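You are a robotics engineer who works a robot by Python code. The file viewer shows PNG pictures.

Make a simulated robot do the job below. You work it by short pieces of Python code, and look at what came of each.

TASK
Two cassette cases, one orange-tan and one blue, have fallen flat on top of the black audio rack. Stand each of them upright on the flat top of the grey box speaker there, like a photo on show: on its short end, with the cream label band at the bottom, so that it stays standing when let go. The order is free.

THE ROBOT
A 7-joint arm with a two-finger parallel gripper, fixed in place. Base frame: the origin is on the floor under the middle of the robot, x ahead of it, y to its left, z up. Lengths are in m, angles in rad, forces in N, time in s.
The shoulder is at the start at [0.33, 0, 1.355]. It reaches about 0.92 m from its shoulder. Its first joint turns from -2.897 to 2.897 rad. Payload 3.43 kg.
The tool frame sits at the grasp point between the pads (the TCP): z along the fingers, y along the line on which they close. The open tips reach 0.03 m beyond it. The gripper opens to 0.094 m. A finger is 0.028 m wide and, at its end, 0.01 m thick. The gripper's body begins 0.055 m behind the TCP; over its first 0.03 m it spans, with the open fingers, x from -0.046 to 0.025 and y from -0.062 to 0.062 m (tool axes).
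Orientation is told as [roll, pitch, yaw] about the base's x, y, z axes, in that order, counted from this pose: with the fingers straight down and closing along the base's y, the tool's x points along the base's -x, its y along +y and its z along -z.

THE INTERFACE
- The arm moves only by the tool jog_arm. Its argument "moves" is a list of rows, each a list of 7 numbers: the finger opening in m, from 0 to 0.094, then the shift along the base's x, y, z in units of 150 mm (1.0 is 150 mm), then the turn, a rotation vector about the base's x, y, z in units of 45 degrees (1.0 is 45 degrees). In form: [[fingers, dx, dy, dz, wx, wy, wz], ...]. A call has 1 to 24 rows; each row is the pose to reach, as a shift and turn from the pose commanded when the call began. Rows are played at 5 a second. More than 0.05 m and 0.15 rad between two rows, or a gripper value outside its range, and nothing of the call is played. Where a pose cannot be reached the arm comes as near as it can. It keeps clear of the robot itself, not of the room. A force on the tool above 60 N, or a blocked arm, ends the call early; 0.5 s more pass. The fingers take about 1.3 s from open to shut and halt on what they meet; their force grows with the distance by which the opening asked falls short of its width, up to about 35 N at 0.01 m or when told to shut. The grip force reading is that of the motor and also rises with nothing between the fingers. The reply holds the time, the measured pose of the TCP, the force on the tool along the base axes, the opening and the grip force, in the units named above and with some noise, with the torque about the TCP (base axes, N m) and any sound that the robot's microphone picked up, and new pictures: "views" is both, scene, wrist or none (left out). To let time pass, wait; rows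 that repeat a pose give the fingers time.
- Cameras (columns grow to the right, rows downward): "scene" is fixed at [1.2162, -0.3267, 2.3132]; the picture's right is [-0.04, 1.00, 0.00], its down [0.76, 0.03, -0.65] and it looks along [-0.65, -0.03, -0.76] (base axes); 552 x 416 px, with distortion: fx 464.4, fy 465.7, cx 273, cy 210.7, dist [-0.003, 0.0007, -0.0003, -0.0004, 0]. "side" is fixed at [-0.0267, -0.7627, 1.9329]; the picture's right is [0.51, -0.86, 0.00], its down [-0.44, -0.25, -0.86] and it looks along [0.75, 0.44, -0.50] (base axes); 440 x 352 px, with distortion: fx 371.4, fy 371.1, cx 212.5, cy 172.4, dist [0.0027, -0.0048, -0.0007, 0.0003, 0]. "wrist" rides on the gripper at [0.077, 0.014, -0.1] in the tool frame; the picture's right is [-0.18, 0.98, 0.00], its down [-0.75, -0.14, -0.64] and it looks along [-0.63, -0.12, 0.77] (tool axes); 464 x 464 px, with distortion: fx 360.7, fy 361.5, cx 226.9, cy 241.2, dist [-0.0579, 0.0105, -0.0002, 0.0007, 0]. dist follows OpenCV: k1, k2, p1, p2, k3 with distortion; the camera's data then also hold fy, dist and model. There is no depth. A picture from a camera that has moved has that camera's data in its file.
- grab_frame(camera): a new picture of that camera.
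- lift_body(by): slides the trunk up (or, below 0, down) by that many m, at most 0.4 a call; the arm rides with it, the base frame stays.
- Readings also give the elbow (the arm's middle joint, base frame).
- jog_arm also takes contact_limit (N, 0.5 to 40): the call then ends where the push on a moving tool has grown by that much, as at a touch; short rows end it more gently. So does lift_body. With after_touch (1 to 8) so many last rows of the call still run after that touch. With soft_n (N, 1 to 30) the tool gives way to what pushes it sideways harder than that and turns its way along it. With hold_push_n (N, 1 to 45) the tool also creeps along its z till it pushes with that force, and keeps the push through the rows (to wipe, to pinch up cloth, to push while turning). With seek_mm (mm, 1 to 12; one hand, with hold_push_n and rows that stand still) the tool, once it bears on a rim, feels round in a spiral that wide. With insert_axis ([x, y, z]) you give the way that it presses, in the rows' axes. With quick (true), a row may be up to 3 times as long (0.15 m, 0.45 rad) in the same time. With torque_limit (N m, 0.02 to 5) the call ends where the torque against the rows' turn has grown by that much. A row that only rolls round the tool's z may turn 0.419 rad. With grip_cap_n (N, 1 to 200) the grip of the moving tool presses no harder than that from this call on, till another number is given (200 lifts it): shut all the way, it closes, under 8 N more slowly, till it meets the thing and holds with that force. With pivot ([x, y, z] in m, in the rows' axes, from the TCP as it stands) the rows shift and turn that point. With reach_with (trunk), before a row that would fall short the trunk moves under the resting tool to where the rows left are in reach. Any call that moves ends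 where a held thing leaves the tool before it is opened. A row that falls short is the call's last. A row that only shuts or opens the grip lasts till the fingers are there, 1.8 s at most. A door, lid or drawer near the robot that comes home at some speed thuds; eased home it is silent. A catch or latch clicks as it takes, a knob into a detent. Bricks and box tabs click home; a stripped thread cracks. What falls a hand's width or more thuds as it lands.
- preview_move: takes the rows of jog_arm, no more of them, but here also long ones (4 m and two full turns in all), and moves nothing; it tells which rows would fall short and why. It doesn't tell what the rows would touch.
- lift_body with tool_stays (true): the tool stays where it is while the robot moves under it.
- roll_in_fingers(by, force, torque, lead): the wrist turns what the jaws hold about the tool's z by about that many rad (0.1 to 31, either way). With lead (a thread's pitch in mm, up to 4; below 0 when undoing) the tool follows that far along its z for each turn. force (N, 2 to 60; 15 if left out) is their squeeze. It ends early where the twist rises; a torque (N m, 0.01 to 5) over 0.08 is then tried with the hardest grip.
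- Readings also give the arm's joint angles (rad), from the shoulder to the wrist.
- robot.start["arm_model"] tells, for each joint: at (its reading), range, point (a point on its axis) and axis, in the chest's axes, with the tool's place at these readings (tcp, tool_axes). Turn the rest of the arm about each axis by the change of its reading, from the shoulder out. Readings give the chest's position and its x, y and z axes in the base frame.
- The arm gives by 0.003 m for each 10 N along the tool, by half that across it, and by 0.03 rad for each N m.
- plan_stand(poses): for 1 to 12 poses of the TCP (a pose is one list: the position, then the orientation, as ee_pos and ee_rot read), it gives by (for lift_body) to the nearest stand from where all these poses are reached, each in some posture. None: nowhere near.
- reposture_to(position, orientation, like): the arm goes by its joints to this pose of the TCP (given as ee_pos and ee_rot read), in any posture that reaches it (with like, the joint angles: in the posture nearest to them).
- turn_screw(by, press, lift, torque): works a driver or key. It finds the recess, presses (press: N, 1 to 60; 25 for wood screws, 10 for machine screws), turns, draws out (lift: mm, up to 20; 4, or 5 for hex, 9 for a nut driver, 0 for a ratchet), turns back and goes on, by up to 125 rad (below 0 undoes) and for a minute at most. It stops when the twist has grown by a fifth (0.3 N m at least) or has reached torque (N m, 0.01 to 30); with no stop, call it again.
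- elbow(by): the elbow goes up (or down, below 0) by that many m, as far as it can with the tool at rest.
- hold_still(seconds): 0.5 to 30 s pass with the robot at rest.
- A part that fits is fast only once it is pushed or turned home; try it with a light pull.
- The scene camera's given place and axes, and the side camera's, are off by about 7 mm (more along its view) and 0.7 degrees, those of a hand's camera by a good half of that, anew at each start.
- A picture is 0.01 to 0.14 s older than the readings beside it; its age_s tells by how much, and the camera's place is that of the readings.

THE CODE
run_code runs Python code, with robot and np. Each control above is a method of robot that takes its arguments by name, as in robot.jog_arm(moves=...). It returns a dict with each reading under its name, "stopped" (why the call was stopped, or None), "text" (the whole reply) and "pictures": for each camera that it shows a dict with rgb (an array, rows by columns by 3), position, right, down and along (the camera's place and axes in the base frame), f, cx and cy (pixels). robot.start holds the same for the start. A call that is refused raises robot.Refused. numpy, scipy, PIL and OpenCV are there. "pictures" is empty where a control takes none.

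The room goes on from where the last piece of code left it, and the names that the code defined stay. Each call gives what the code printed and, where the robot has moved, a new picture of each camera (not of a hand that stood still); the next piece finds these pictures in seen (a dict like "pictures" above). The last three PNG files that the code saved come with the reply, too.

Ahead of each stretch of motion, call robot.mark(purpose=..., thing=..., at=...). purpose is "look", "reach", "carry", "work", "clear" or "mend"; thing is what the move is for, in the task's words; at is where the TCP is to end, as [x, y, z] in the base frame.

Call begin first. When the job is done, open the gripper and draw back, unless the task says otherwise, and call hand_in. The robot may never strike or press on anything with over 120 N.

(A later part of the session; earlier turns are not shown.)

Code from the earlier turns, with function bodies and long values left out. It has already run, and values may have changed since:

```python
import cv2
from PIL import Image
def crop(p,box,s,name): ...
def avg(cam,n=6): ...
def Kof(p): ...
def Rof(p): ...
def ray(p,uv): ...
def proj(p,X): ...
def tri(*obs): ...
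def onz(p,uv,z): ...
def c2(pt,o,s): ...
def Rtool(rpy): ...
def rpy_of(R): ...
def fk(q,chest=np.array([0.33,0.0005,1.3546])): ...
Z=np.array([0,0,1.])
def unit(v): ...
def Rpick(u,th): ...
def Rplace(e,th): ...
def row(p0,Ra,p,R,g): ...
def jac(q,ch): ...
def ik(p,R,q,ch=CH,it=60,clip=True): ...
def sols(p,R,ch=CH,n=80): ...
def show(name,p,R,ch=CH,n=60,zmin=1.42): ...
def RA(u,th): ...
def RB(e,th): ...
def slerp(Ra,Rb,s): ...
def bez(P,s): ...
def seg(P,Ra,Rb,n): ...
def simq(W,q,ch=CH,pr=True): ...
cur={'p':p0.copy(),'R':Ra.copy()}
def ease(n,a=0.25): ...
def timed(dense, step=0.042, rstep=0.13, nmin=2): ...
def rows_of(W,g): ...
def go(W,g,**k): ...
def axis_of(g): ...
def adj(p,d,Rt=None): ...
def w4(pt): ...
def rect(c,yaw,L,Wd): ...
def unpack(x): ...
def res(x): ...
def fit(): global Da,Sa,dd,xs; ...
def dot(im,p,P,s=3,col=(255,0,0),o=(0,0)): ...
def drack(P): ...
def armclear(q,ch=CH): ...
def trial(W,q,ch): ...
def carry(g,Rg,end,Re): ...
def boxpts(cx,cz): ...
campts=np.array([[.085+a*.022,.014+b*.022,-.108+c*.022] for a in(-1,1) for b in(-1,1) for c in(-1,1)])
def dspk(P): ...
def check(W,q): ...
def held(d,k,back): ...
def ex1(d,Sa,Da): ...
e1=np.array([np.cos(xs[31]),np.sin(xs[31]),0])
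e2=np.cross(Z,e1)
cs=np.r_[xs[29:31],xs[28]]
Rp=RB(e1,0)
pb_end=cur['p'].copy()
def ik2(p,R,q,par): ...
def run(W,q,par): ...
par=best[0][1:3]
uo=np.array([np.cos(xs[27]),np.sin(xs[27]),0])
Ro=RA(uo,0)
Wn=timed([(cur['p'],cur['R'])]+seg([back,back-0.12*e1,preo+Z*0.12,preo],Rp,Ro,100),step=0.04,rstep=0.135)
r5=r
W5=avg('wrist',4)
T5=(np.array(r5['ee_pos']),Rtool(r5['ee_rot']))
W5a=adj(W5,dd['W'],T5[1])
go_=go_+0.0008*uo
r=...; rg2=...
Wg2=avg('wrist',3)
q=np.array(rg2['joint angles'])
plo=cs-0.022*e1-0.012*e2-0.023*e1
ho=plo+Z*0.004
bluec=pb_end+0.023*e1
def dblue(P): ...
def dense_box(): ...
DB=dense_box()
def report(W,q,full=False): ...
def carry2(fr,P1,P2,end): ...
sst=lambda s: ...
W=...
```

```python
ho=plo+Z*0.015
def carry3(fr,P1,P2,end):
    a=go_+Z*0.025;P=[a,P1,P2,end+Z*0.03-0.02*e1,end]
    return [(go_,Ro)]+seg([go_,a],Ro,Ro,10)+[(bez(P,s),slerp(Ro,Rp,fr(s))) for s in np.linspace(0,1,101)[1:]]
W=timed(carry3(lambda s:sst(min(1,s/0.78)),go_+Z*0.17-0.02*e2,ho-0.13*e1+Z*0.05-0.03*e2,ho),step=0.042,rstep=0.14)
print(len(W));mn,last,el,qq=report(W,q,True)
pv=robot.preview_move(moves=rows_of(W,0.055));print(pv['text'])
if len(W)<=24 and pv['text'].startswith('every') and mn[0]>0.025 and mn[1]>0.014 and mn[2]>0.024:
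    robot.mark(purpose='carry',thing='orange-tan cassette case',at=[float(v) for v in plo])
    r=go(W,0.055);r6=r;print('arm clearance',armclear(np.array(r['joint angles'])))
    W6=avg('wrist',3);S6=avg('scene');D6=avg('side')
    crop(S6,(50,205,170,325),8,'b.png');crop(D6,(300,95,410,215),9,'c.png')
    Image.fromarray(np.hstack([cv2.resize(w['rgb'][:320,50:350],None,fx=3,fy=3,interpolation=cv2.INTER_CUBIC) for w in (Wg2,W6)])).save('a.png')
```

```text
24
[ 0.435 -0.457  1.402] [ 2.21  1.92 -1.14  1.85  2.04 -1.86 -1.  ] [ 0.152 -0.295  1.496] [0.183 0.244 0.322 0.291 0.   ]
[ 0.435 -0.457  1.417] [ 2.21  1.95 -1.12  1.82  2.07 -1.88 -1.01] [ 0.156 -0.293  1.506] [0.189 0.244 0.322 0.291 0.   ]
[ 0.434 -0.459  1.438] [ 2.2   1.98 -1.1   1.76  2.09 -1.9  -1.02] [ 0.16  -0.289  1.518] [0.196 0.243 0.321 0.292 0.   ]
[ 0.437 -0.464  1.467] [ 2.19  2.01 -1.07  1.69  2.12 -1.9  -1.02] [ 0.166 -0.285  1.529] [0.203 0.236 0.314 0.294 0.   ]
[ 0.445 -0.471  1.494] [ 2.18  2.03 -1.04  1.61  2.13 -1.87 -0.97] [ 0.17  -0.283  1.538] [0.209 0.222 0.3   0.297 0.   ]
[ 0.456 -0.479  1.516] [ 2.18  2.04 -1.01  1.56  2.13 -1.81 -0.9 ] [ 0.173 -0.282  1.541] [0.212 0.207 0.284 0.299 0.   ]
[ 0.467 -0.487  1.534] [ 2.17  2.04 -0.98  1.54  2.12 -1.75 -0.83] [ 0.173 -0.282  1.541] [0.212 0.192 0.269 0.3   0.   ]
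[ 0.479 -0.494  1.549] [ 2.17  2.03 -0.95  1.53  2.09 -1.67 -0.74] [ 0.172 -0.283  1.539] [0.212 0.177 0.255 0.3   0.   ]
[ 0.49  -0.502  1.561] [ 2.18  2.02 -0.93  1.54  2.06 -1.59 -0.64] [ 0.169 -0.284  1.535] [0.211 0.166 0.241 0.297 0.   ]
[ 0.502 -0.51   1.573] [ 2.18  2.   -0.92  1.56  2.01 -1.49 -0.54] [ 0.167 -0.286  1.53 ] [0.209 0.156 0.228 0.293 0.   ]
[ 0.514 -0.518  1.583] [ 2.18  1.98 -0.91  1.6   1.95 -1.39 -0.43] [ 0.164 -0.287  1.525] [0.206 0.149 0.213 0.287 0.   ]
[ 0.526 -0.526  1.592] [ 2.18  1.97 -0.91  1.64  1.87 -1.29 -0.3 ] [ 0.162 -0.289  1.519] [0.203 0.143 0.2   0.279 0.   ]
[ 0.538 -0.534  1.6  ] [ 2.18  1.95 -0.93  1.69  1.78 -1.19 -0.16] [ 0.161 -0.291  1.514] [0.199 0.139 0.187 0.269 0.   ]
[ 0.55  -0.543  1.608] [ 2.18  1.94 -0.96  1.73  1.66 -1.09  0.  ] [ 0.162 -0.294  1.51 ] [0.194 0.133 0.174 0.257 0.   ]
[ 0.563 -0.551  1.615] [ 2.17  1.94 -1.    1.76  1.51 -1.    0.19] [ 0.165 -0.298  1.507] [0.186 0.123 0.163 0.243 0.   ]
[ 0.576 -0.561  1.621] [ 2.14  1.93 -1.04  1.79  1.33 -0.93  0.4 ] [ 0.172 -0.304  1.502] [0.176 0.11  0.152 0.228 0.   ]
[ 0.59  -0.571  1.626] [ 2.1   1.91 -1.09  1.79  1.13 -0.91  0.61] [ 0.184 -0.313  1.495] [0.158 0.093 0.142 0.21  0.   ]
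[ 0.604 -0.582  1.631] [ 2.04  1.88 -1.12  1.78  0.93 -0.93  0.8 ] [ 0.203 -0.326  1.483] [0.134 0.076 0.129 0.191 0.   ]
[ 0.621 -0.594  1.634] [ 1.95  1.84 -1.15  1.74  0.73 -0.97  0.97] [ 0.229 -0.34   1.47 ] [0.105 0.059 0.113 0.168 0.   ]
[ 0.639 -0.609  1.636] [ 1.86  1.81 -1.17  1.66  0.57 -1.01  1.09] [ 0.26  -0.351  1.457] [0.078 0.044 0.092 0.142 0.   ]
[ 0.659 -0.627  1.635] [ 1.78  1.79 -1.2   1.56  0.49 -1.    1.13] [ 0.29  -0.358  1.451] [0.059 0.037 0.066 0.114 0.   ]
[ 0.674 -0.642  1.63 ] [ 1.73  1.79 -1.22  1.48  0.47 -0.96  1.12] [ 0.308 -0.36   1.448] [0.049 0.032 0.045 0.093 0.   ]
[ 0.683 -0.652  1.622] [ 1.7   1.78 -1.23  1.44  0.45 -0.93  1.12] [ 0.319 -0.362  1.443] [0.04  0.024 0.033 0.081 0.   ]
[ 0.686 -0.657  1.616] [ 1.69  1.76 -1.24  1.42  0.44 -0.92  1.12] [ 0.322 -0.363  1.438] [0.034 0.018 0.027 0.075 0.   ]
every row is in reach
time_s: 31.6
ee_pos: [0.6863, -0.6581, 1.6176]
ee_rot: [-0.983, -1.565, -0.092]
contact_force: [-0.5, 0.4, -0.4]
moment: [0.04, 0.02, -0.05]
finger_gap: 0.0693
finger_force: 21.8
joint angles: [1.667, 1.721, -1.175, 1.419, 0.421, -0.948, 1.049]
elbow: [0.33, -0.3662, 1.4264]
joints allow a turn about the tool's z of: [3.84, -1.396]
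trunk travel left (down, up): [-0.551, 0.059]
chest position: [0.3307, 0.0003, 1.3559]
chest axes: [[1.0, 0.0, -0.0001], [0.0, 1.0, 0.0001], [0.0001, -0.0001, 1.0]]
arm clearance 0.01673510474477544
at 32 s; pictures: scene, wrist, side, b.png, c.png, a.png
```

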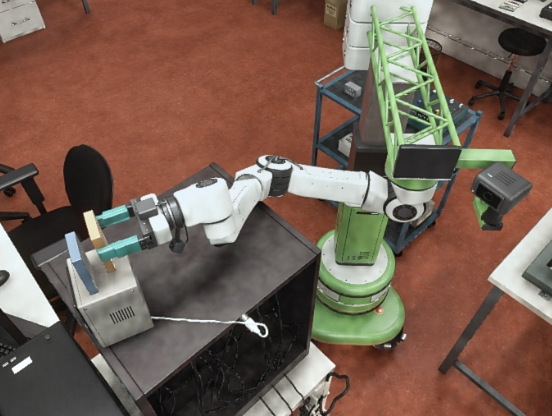

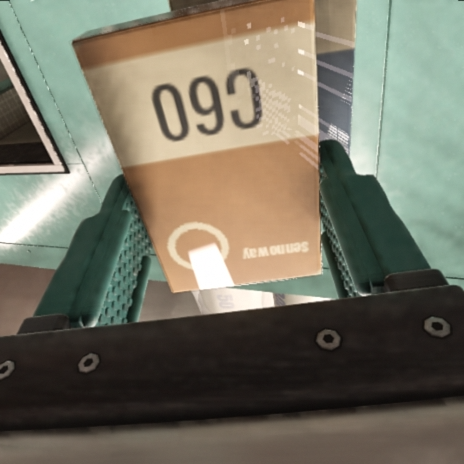

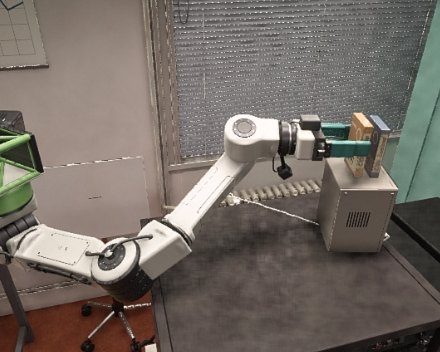

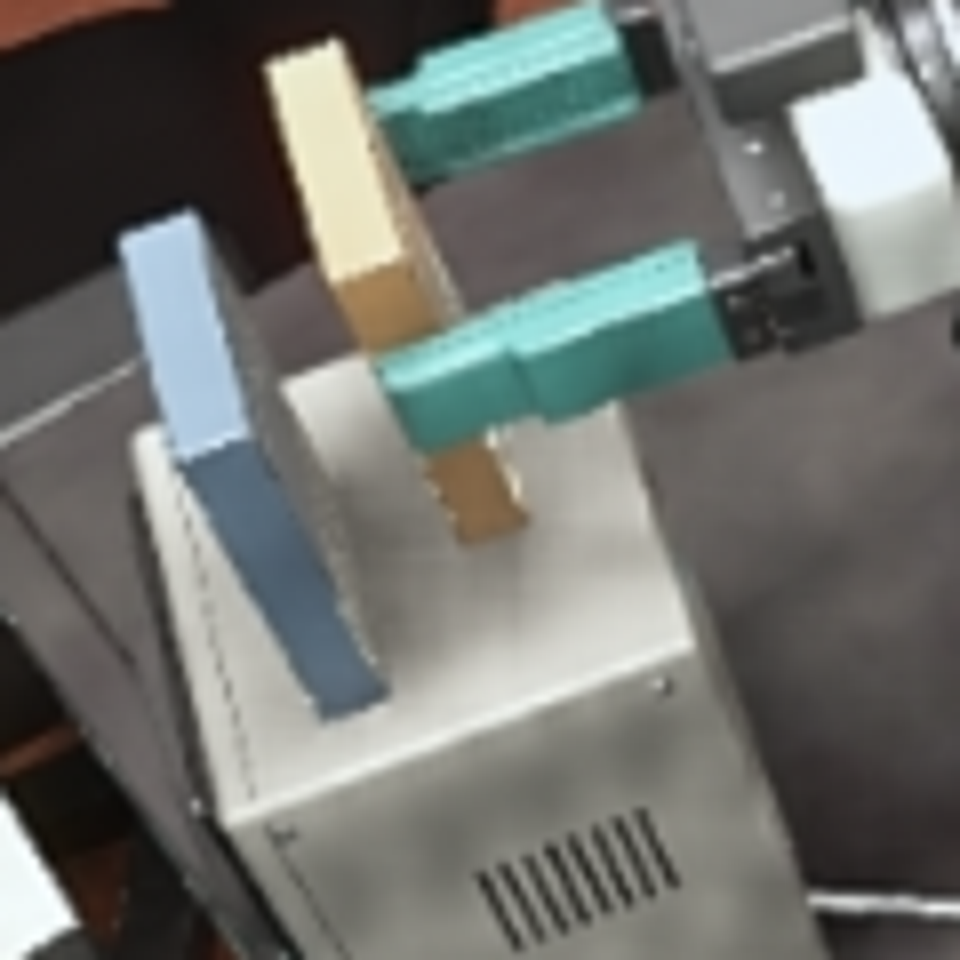

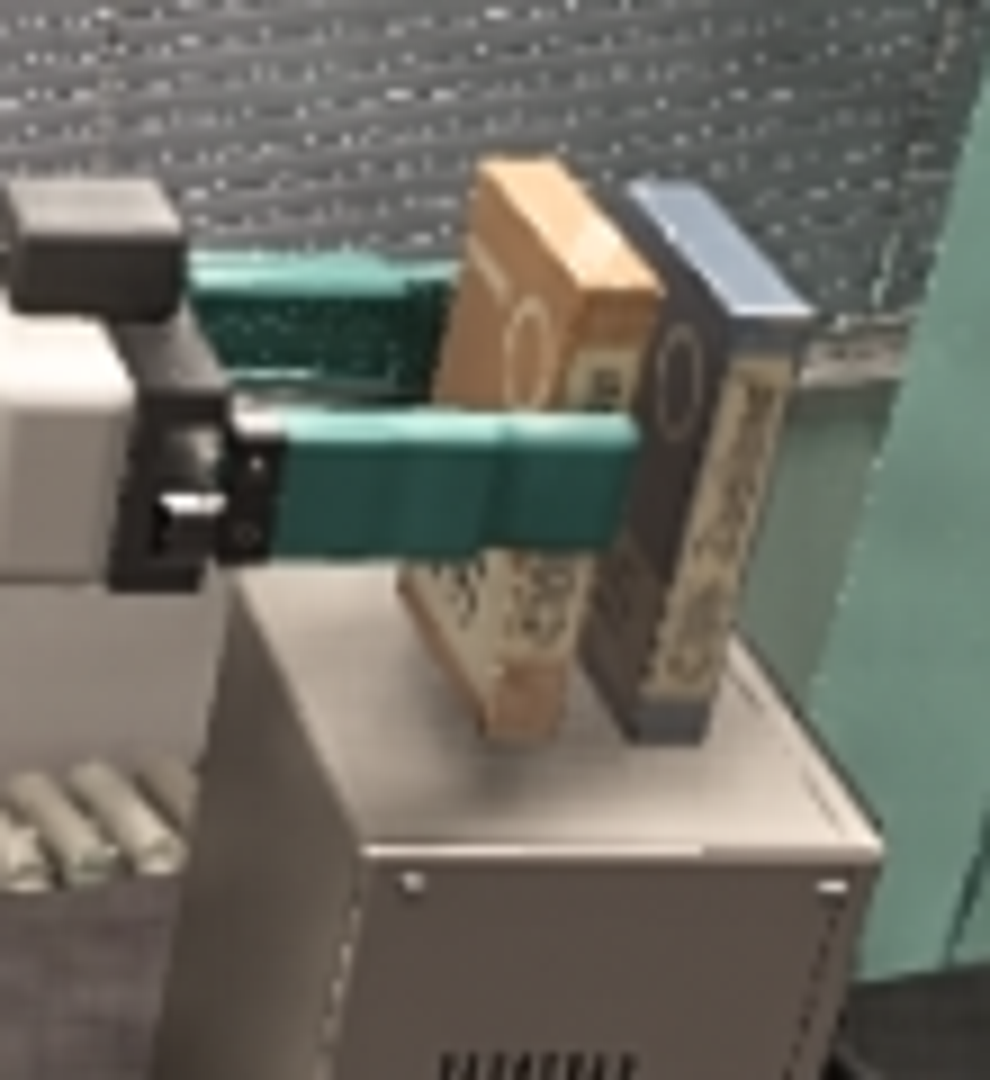

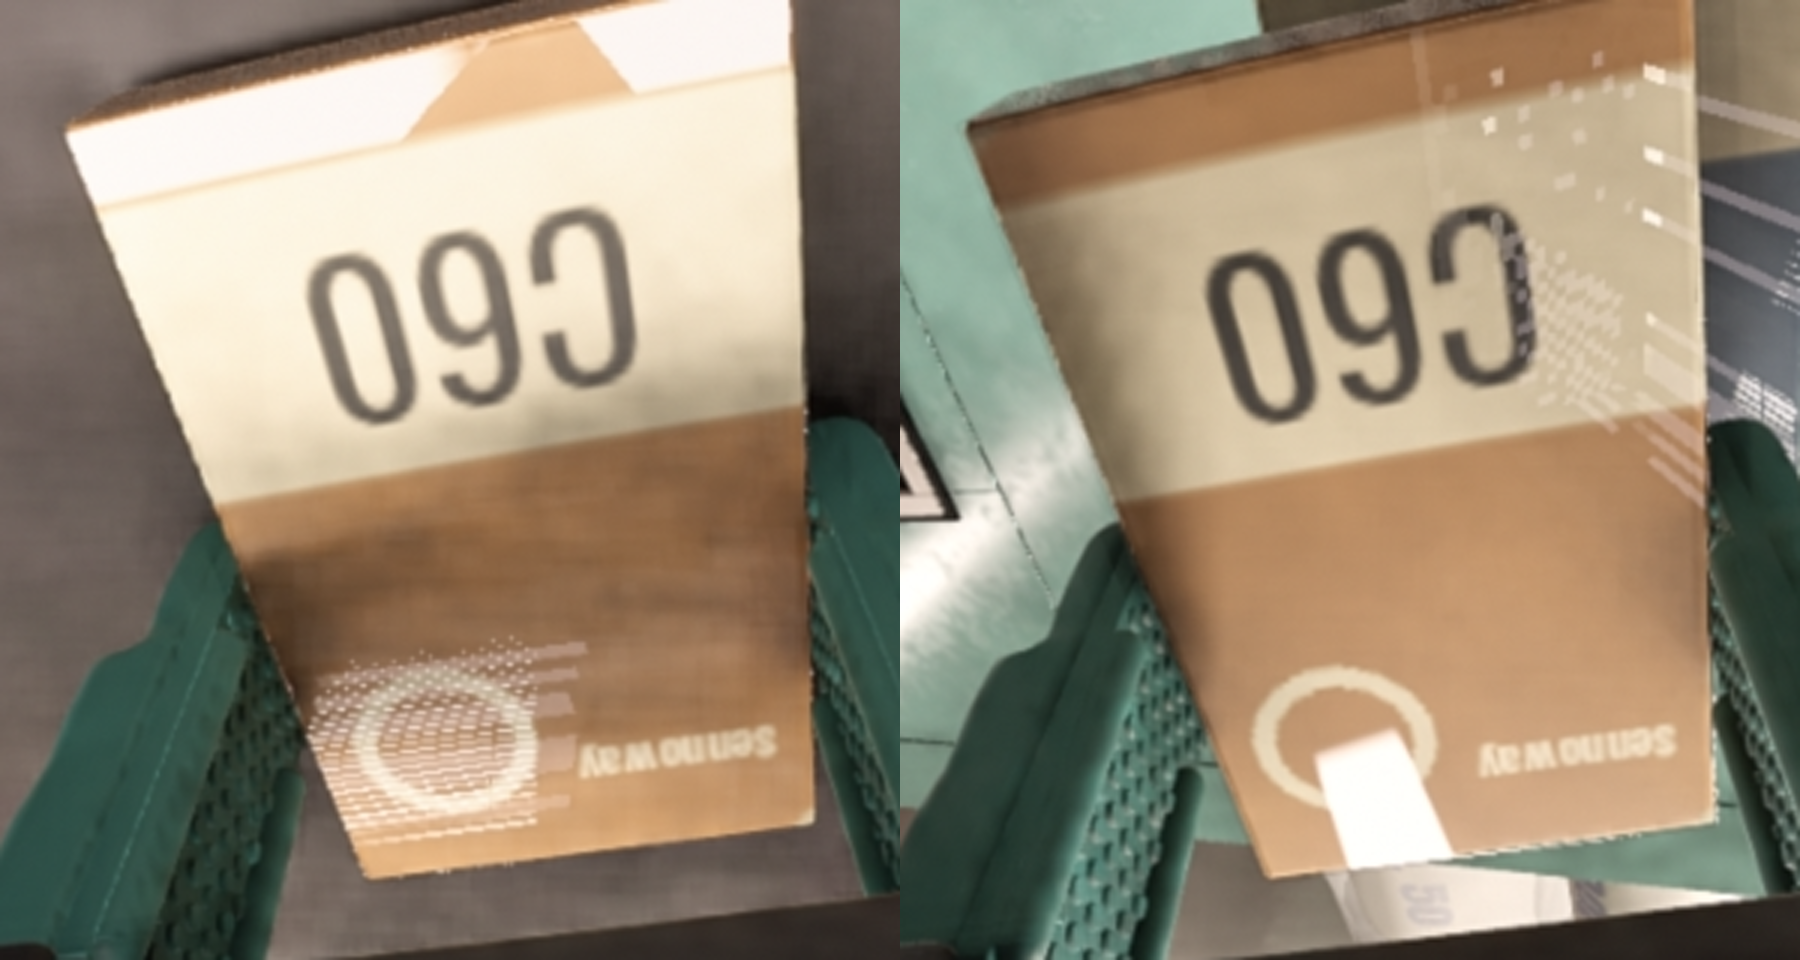

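```python
robot.mark(purpose='carry',thing='orange-tan cassette case',at=[float(v) for v in plo])
r=robot.elbow(by=0.06);print(r['text']);print('arm clearance',armclear(np.array(r['joint angles'])))
if np.linalg.norm(np.array(r['ee_pos'])-cur['p'])<0.004 and armclear(np.array(r['joint angles']))>0.04:
    dz=np.cumsum([.003,.0035,.003,.002,.0012]+[.0008]*10)
    h2=cur['p'].copy()
    r=go([(h2-Z*d,Rp) for d in dz],0.055,contact_limit=2.0);r7=r
    R7=Rtool(r['ee_rot']);print('lean',R7[:,0]@e1,R7[:,0]@e2)
    D7=avg('side',3);S7=avg('scene',3);crop(S7,(50,205,170,325),8,'b.png');crop(D7,(300,95,410,215),9,'c.png')
```

```text
time_s: 32.7
ee_pos: [0.6859, -0.6578, 1.618]
ee_rot: [1.626, -1.567, -2.703]
contact_force: [-1.3, 0.4, -1.3]
moment: [0.02, -0.02, 0.03]
finger_gap: 0.0693
finger_force: 22.1
joint angles: [1.761, 1.92, -1.44, 1.433, 0.496, -0.813, 1.339]
elbow: [0.301, -0.3499, 1.4873]
trunk travel left (down, up): [-0.551, 0.059]
chest position: [0.33, -0.0005, 1.3543]
chest axes: [[1.0, 0.0, -0.0001], [0.0, 1.0, 0.0001], [0.0001, -0.0001, 1.0]]
arm clearance 0.08045027746426574
time_s: 35.6
ee_pos: [0.6861, -0.6579, 1.6015]
ee_rot: [1.942, -1.566, -3.02]
contact_force: [-0.7, 0.5, 1.6]
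moment: [0.03, -0.07, 0.01]
finger_gap: 0.0693
finger_force: 21.8
joint angles: [1.766, 1.881, -1.435, 1.459, 0.447, -0.826, 1.356]
elbow: [0.2999, -0.3532, 1.4724]
joints allow a turn about the tool's z of: [4.014, -0.698]
trunk travel left (down, up): [-0.55, 0.06]
chest position: [0.3299, -0.0005, 1.3544]
chest axes: [[1.0, 0.0, -0.0001], [0.0, 1.0, 0.0001], [0.0001, -0.0001, 1.0]]
stopped in row 12: the force on the tool changed by as much as was asked; the commanded pose now lies on the row's line, as far along as the tool got
lean 0.0017291840074588228 0.0044737564737193395
at 36 s; pictures: scene, wrist, side, b.png, c.png
```

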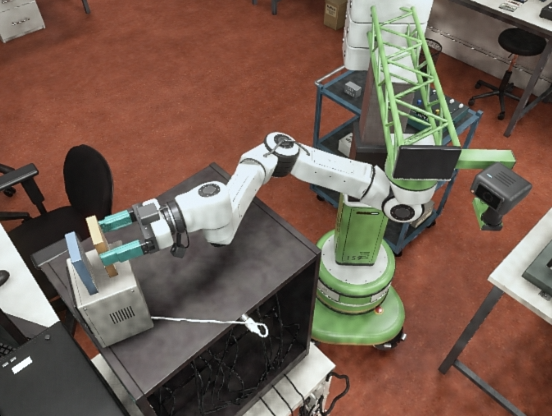

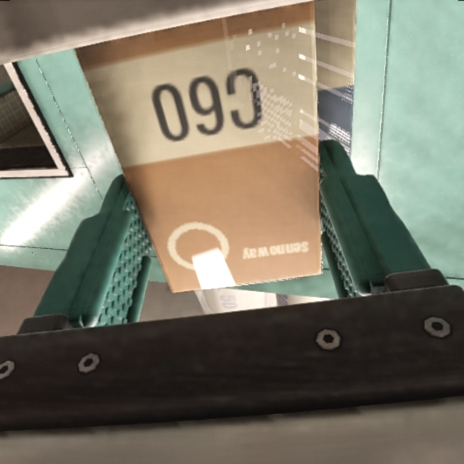

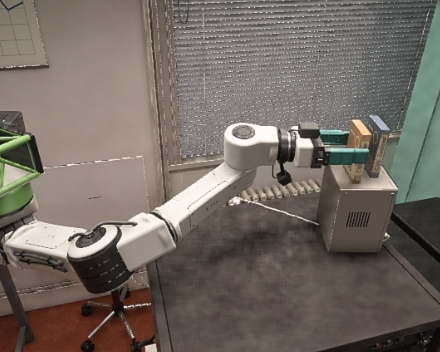

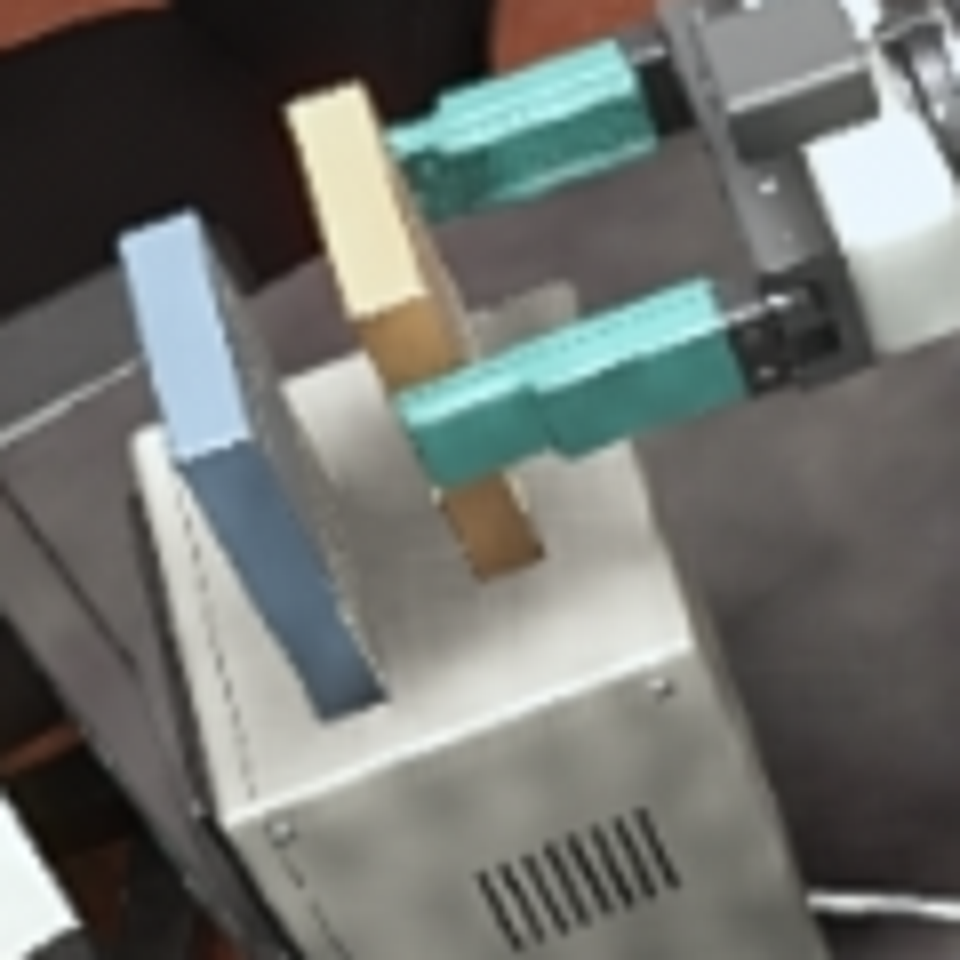

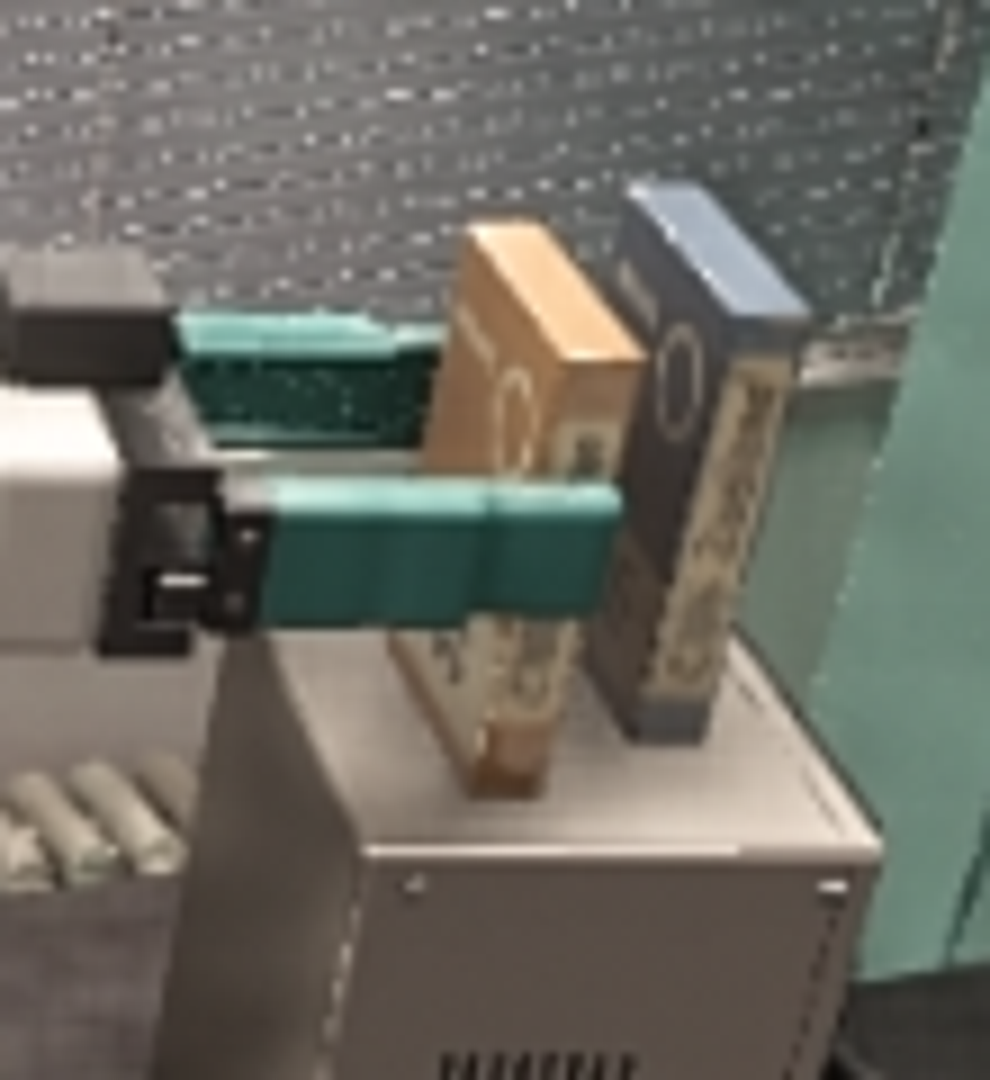

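```python
cur['R']=Rp.copy();c0=cur['p'].copy()
back=c0-0.12*e1+Z*0.045
Wb=timed([(c0,Rp)]+seg([c0,c0-0.06*e1+Z*0.003,back],Rp,Rp,30),step=0.02)
print(report(Wb,np.array(r7['joint angles']))[:3]);pv=robot.preview_move(moves=rows_of(Wb,0.094));print(pv['text'])
robot.mark(purpose='clear',thing='orange-tan cassette case',at=[float(v) for v in back])
r=go([(c0,Rp)],0.094)
if r['finger_gap']>0.09 and pv['text'].startswith('every'):
    r=go(Wb,0.094)
D8=avg('side',4);S8=avg('scene',4);crop(S8,(50,205,170,325),8,'b.png');crop(D8,(300,95,410,215),9,'c.png')
```

```text
(array([0.071, 0.004, 0.032, 0.08 ]), array([0.129, 0.091, 0.146, 0.194, 0.   ]), array([ 0.229, -0.328,  1.499]))
every row is in reach
time_s: 36.5
ee_pos: [0.685, -0.6573, 1.6014]
ee_rot: [-0.861, -1.568, -0.214]
contact_force: [0.3, 0.1, -0.1]
mean force: [0.04, 0.05, 0.74]
moment: [-0.01, 0.04, 0.02]
finger_gap: 0.0937
finger_force: 0.0
joint angles: [1.768, 1.885, -1.438, 1.463, 0.454, -0.827, 1.349]
elbow: [0.2996, -0.3528, 1.4775]
joints allow a turn about the tool's z of: [4.014, -0.698]
trunk travel left (down, up): [-0.55, 0.06]
chest position: [0.33, -0.0006, 1.3544]
chest axes: [[1.0, 0.0, -0.0001], [0.0, 1.0, 0.0001], [0.0001, -0.0001, 1.0]]
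time_s: 38.8
ee_pos: [0.6294, -0.5518, 1.6461]
ee_rot: [-0.95, -1.568, -0.126]
contact_force: [0.3, 0.5, -0.1]
moment: [0.0, -0.02, -0.03]
finger_gap: 0.0937
finger_force: 0.0
joint angles: [1.95, 1.892, -1.183, 1.854, 0.564, -1.117, 1.278]
elbow: [0.237, -0.3374, 1.485]
joints allow a turn about the tool's z of: [4.014, -0.698]
trunk travel left (down, up): [-0.55, 0.06]
chest position: [0.3299, 0.0, 1.3537]
chest axes: [[1.0, 0.0, -0.0001], [0.0, 1.0, 0.0001], [0.0001, -0.0001, 1.0]]
at 39 s; pictures: scene, wrist, side, b.png, c.png
```

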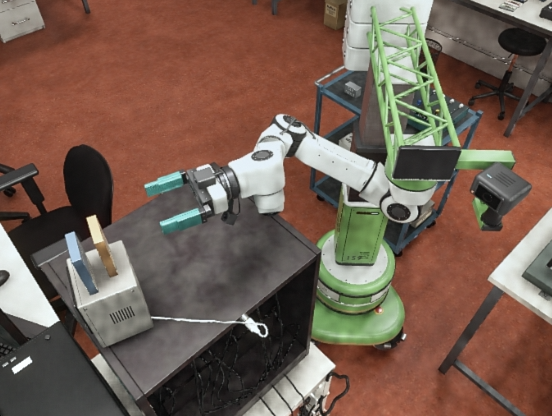

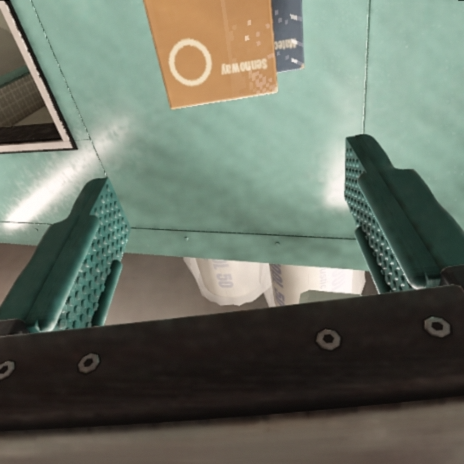

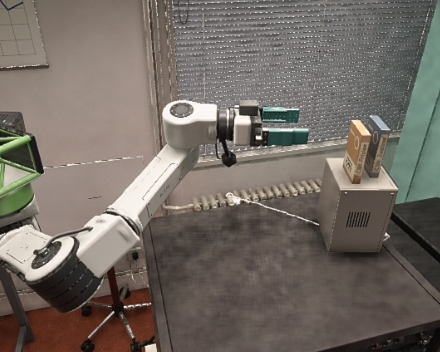

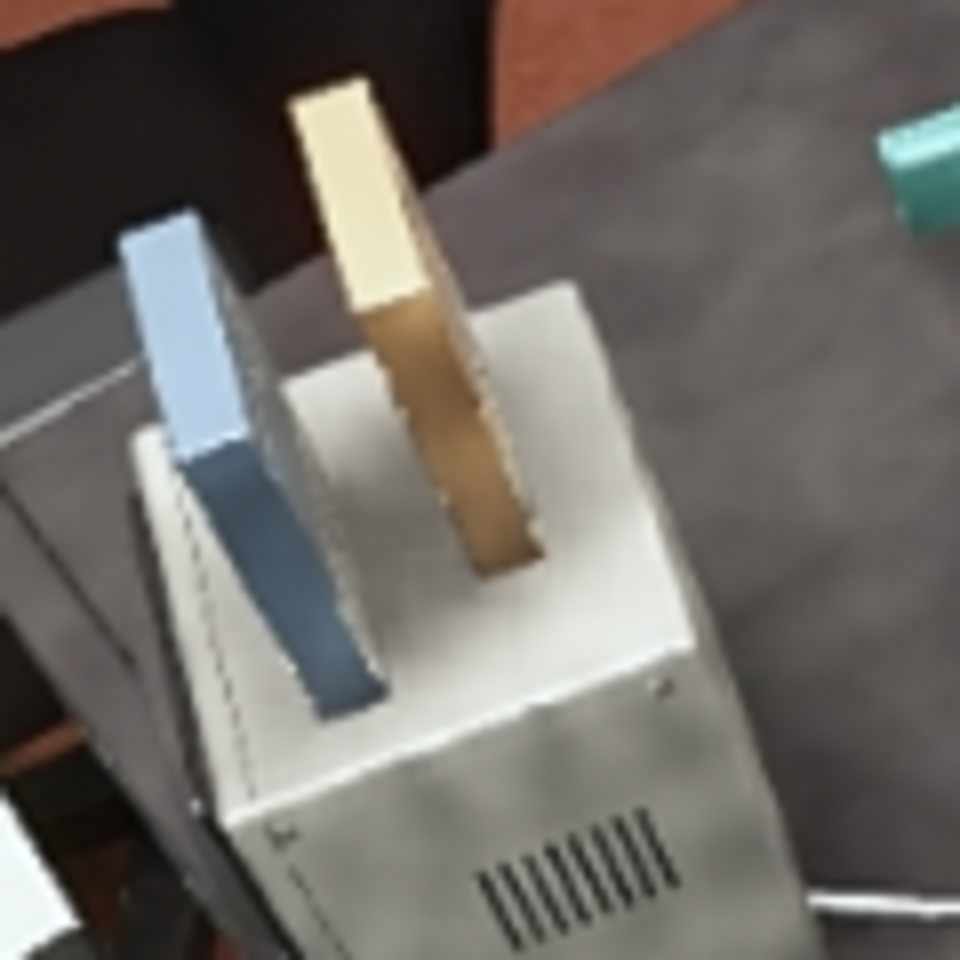

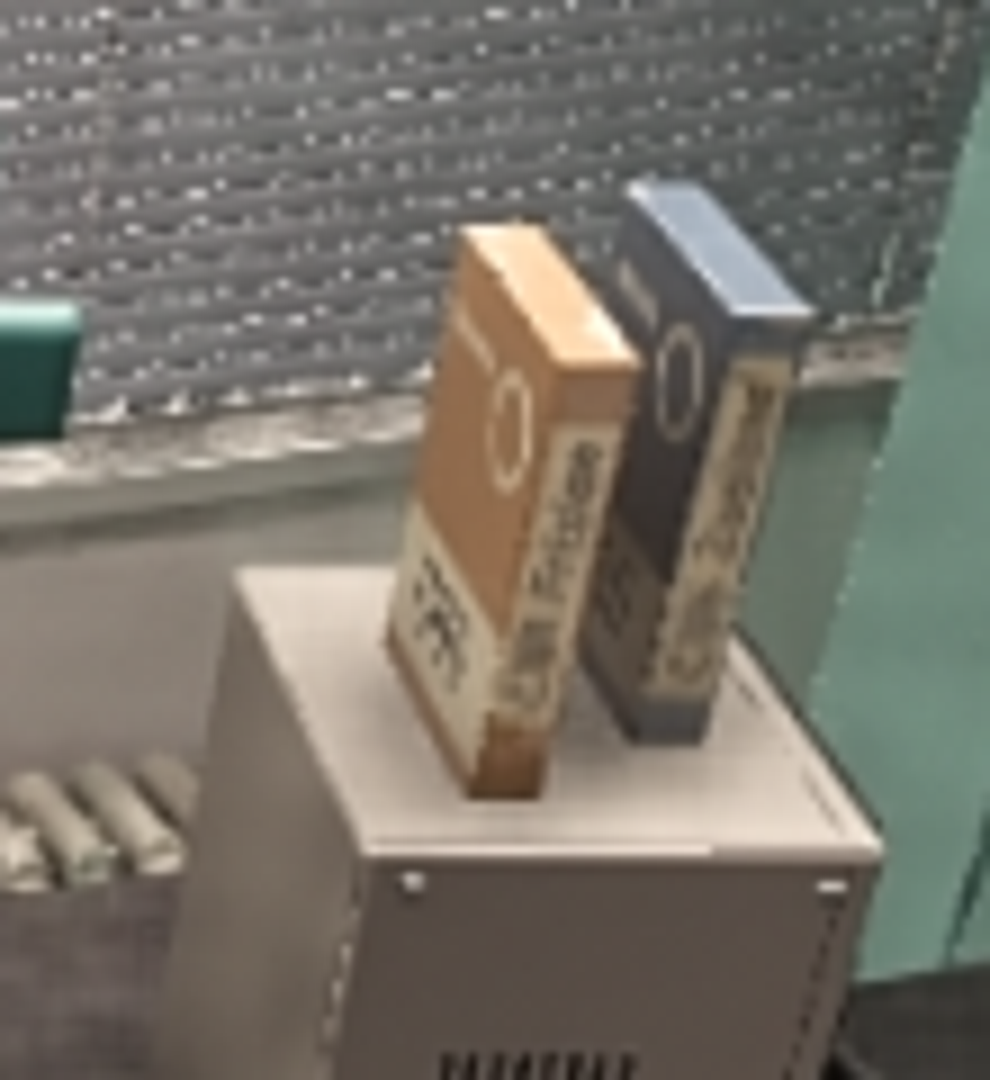

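Request:
hand_in()

```text
Handed in.
```

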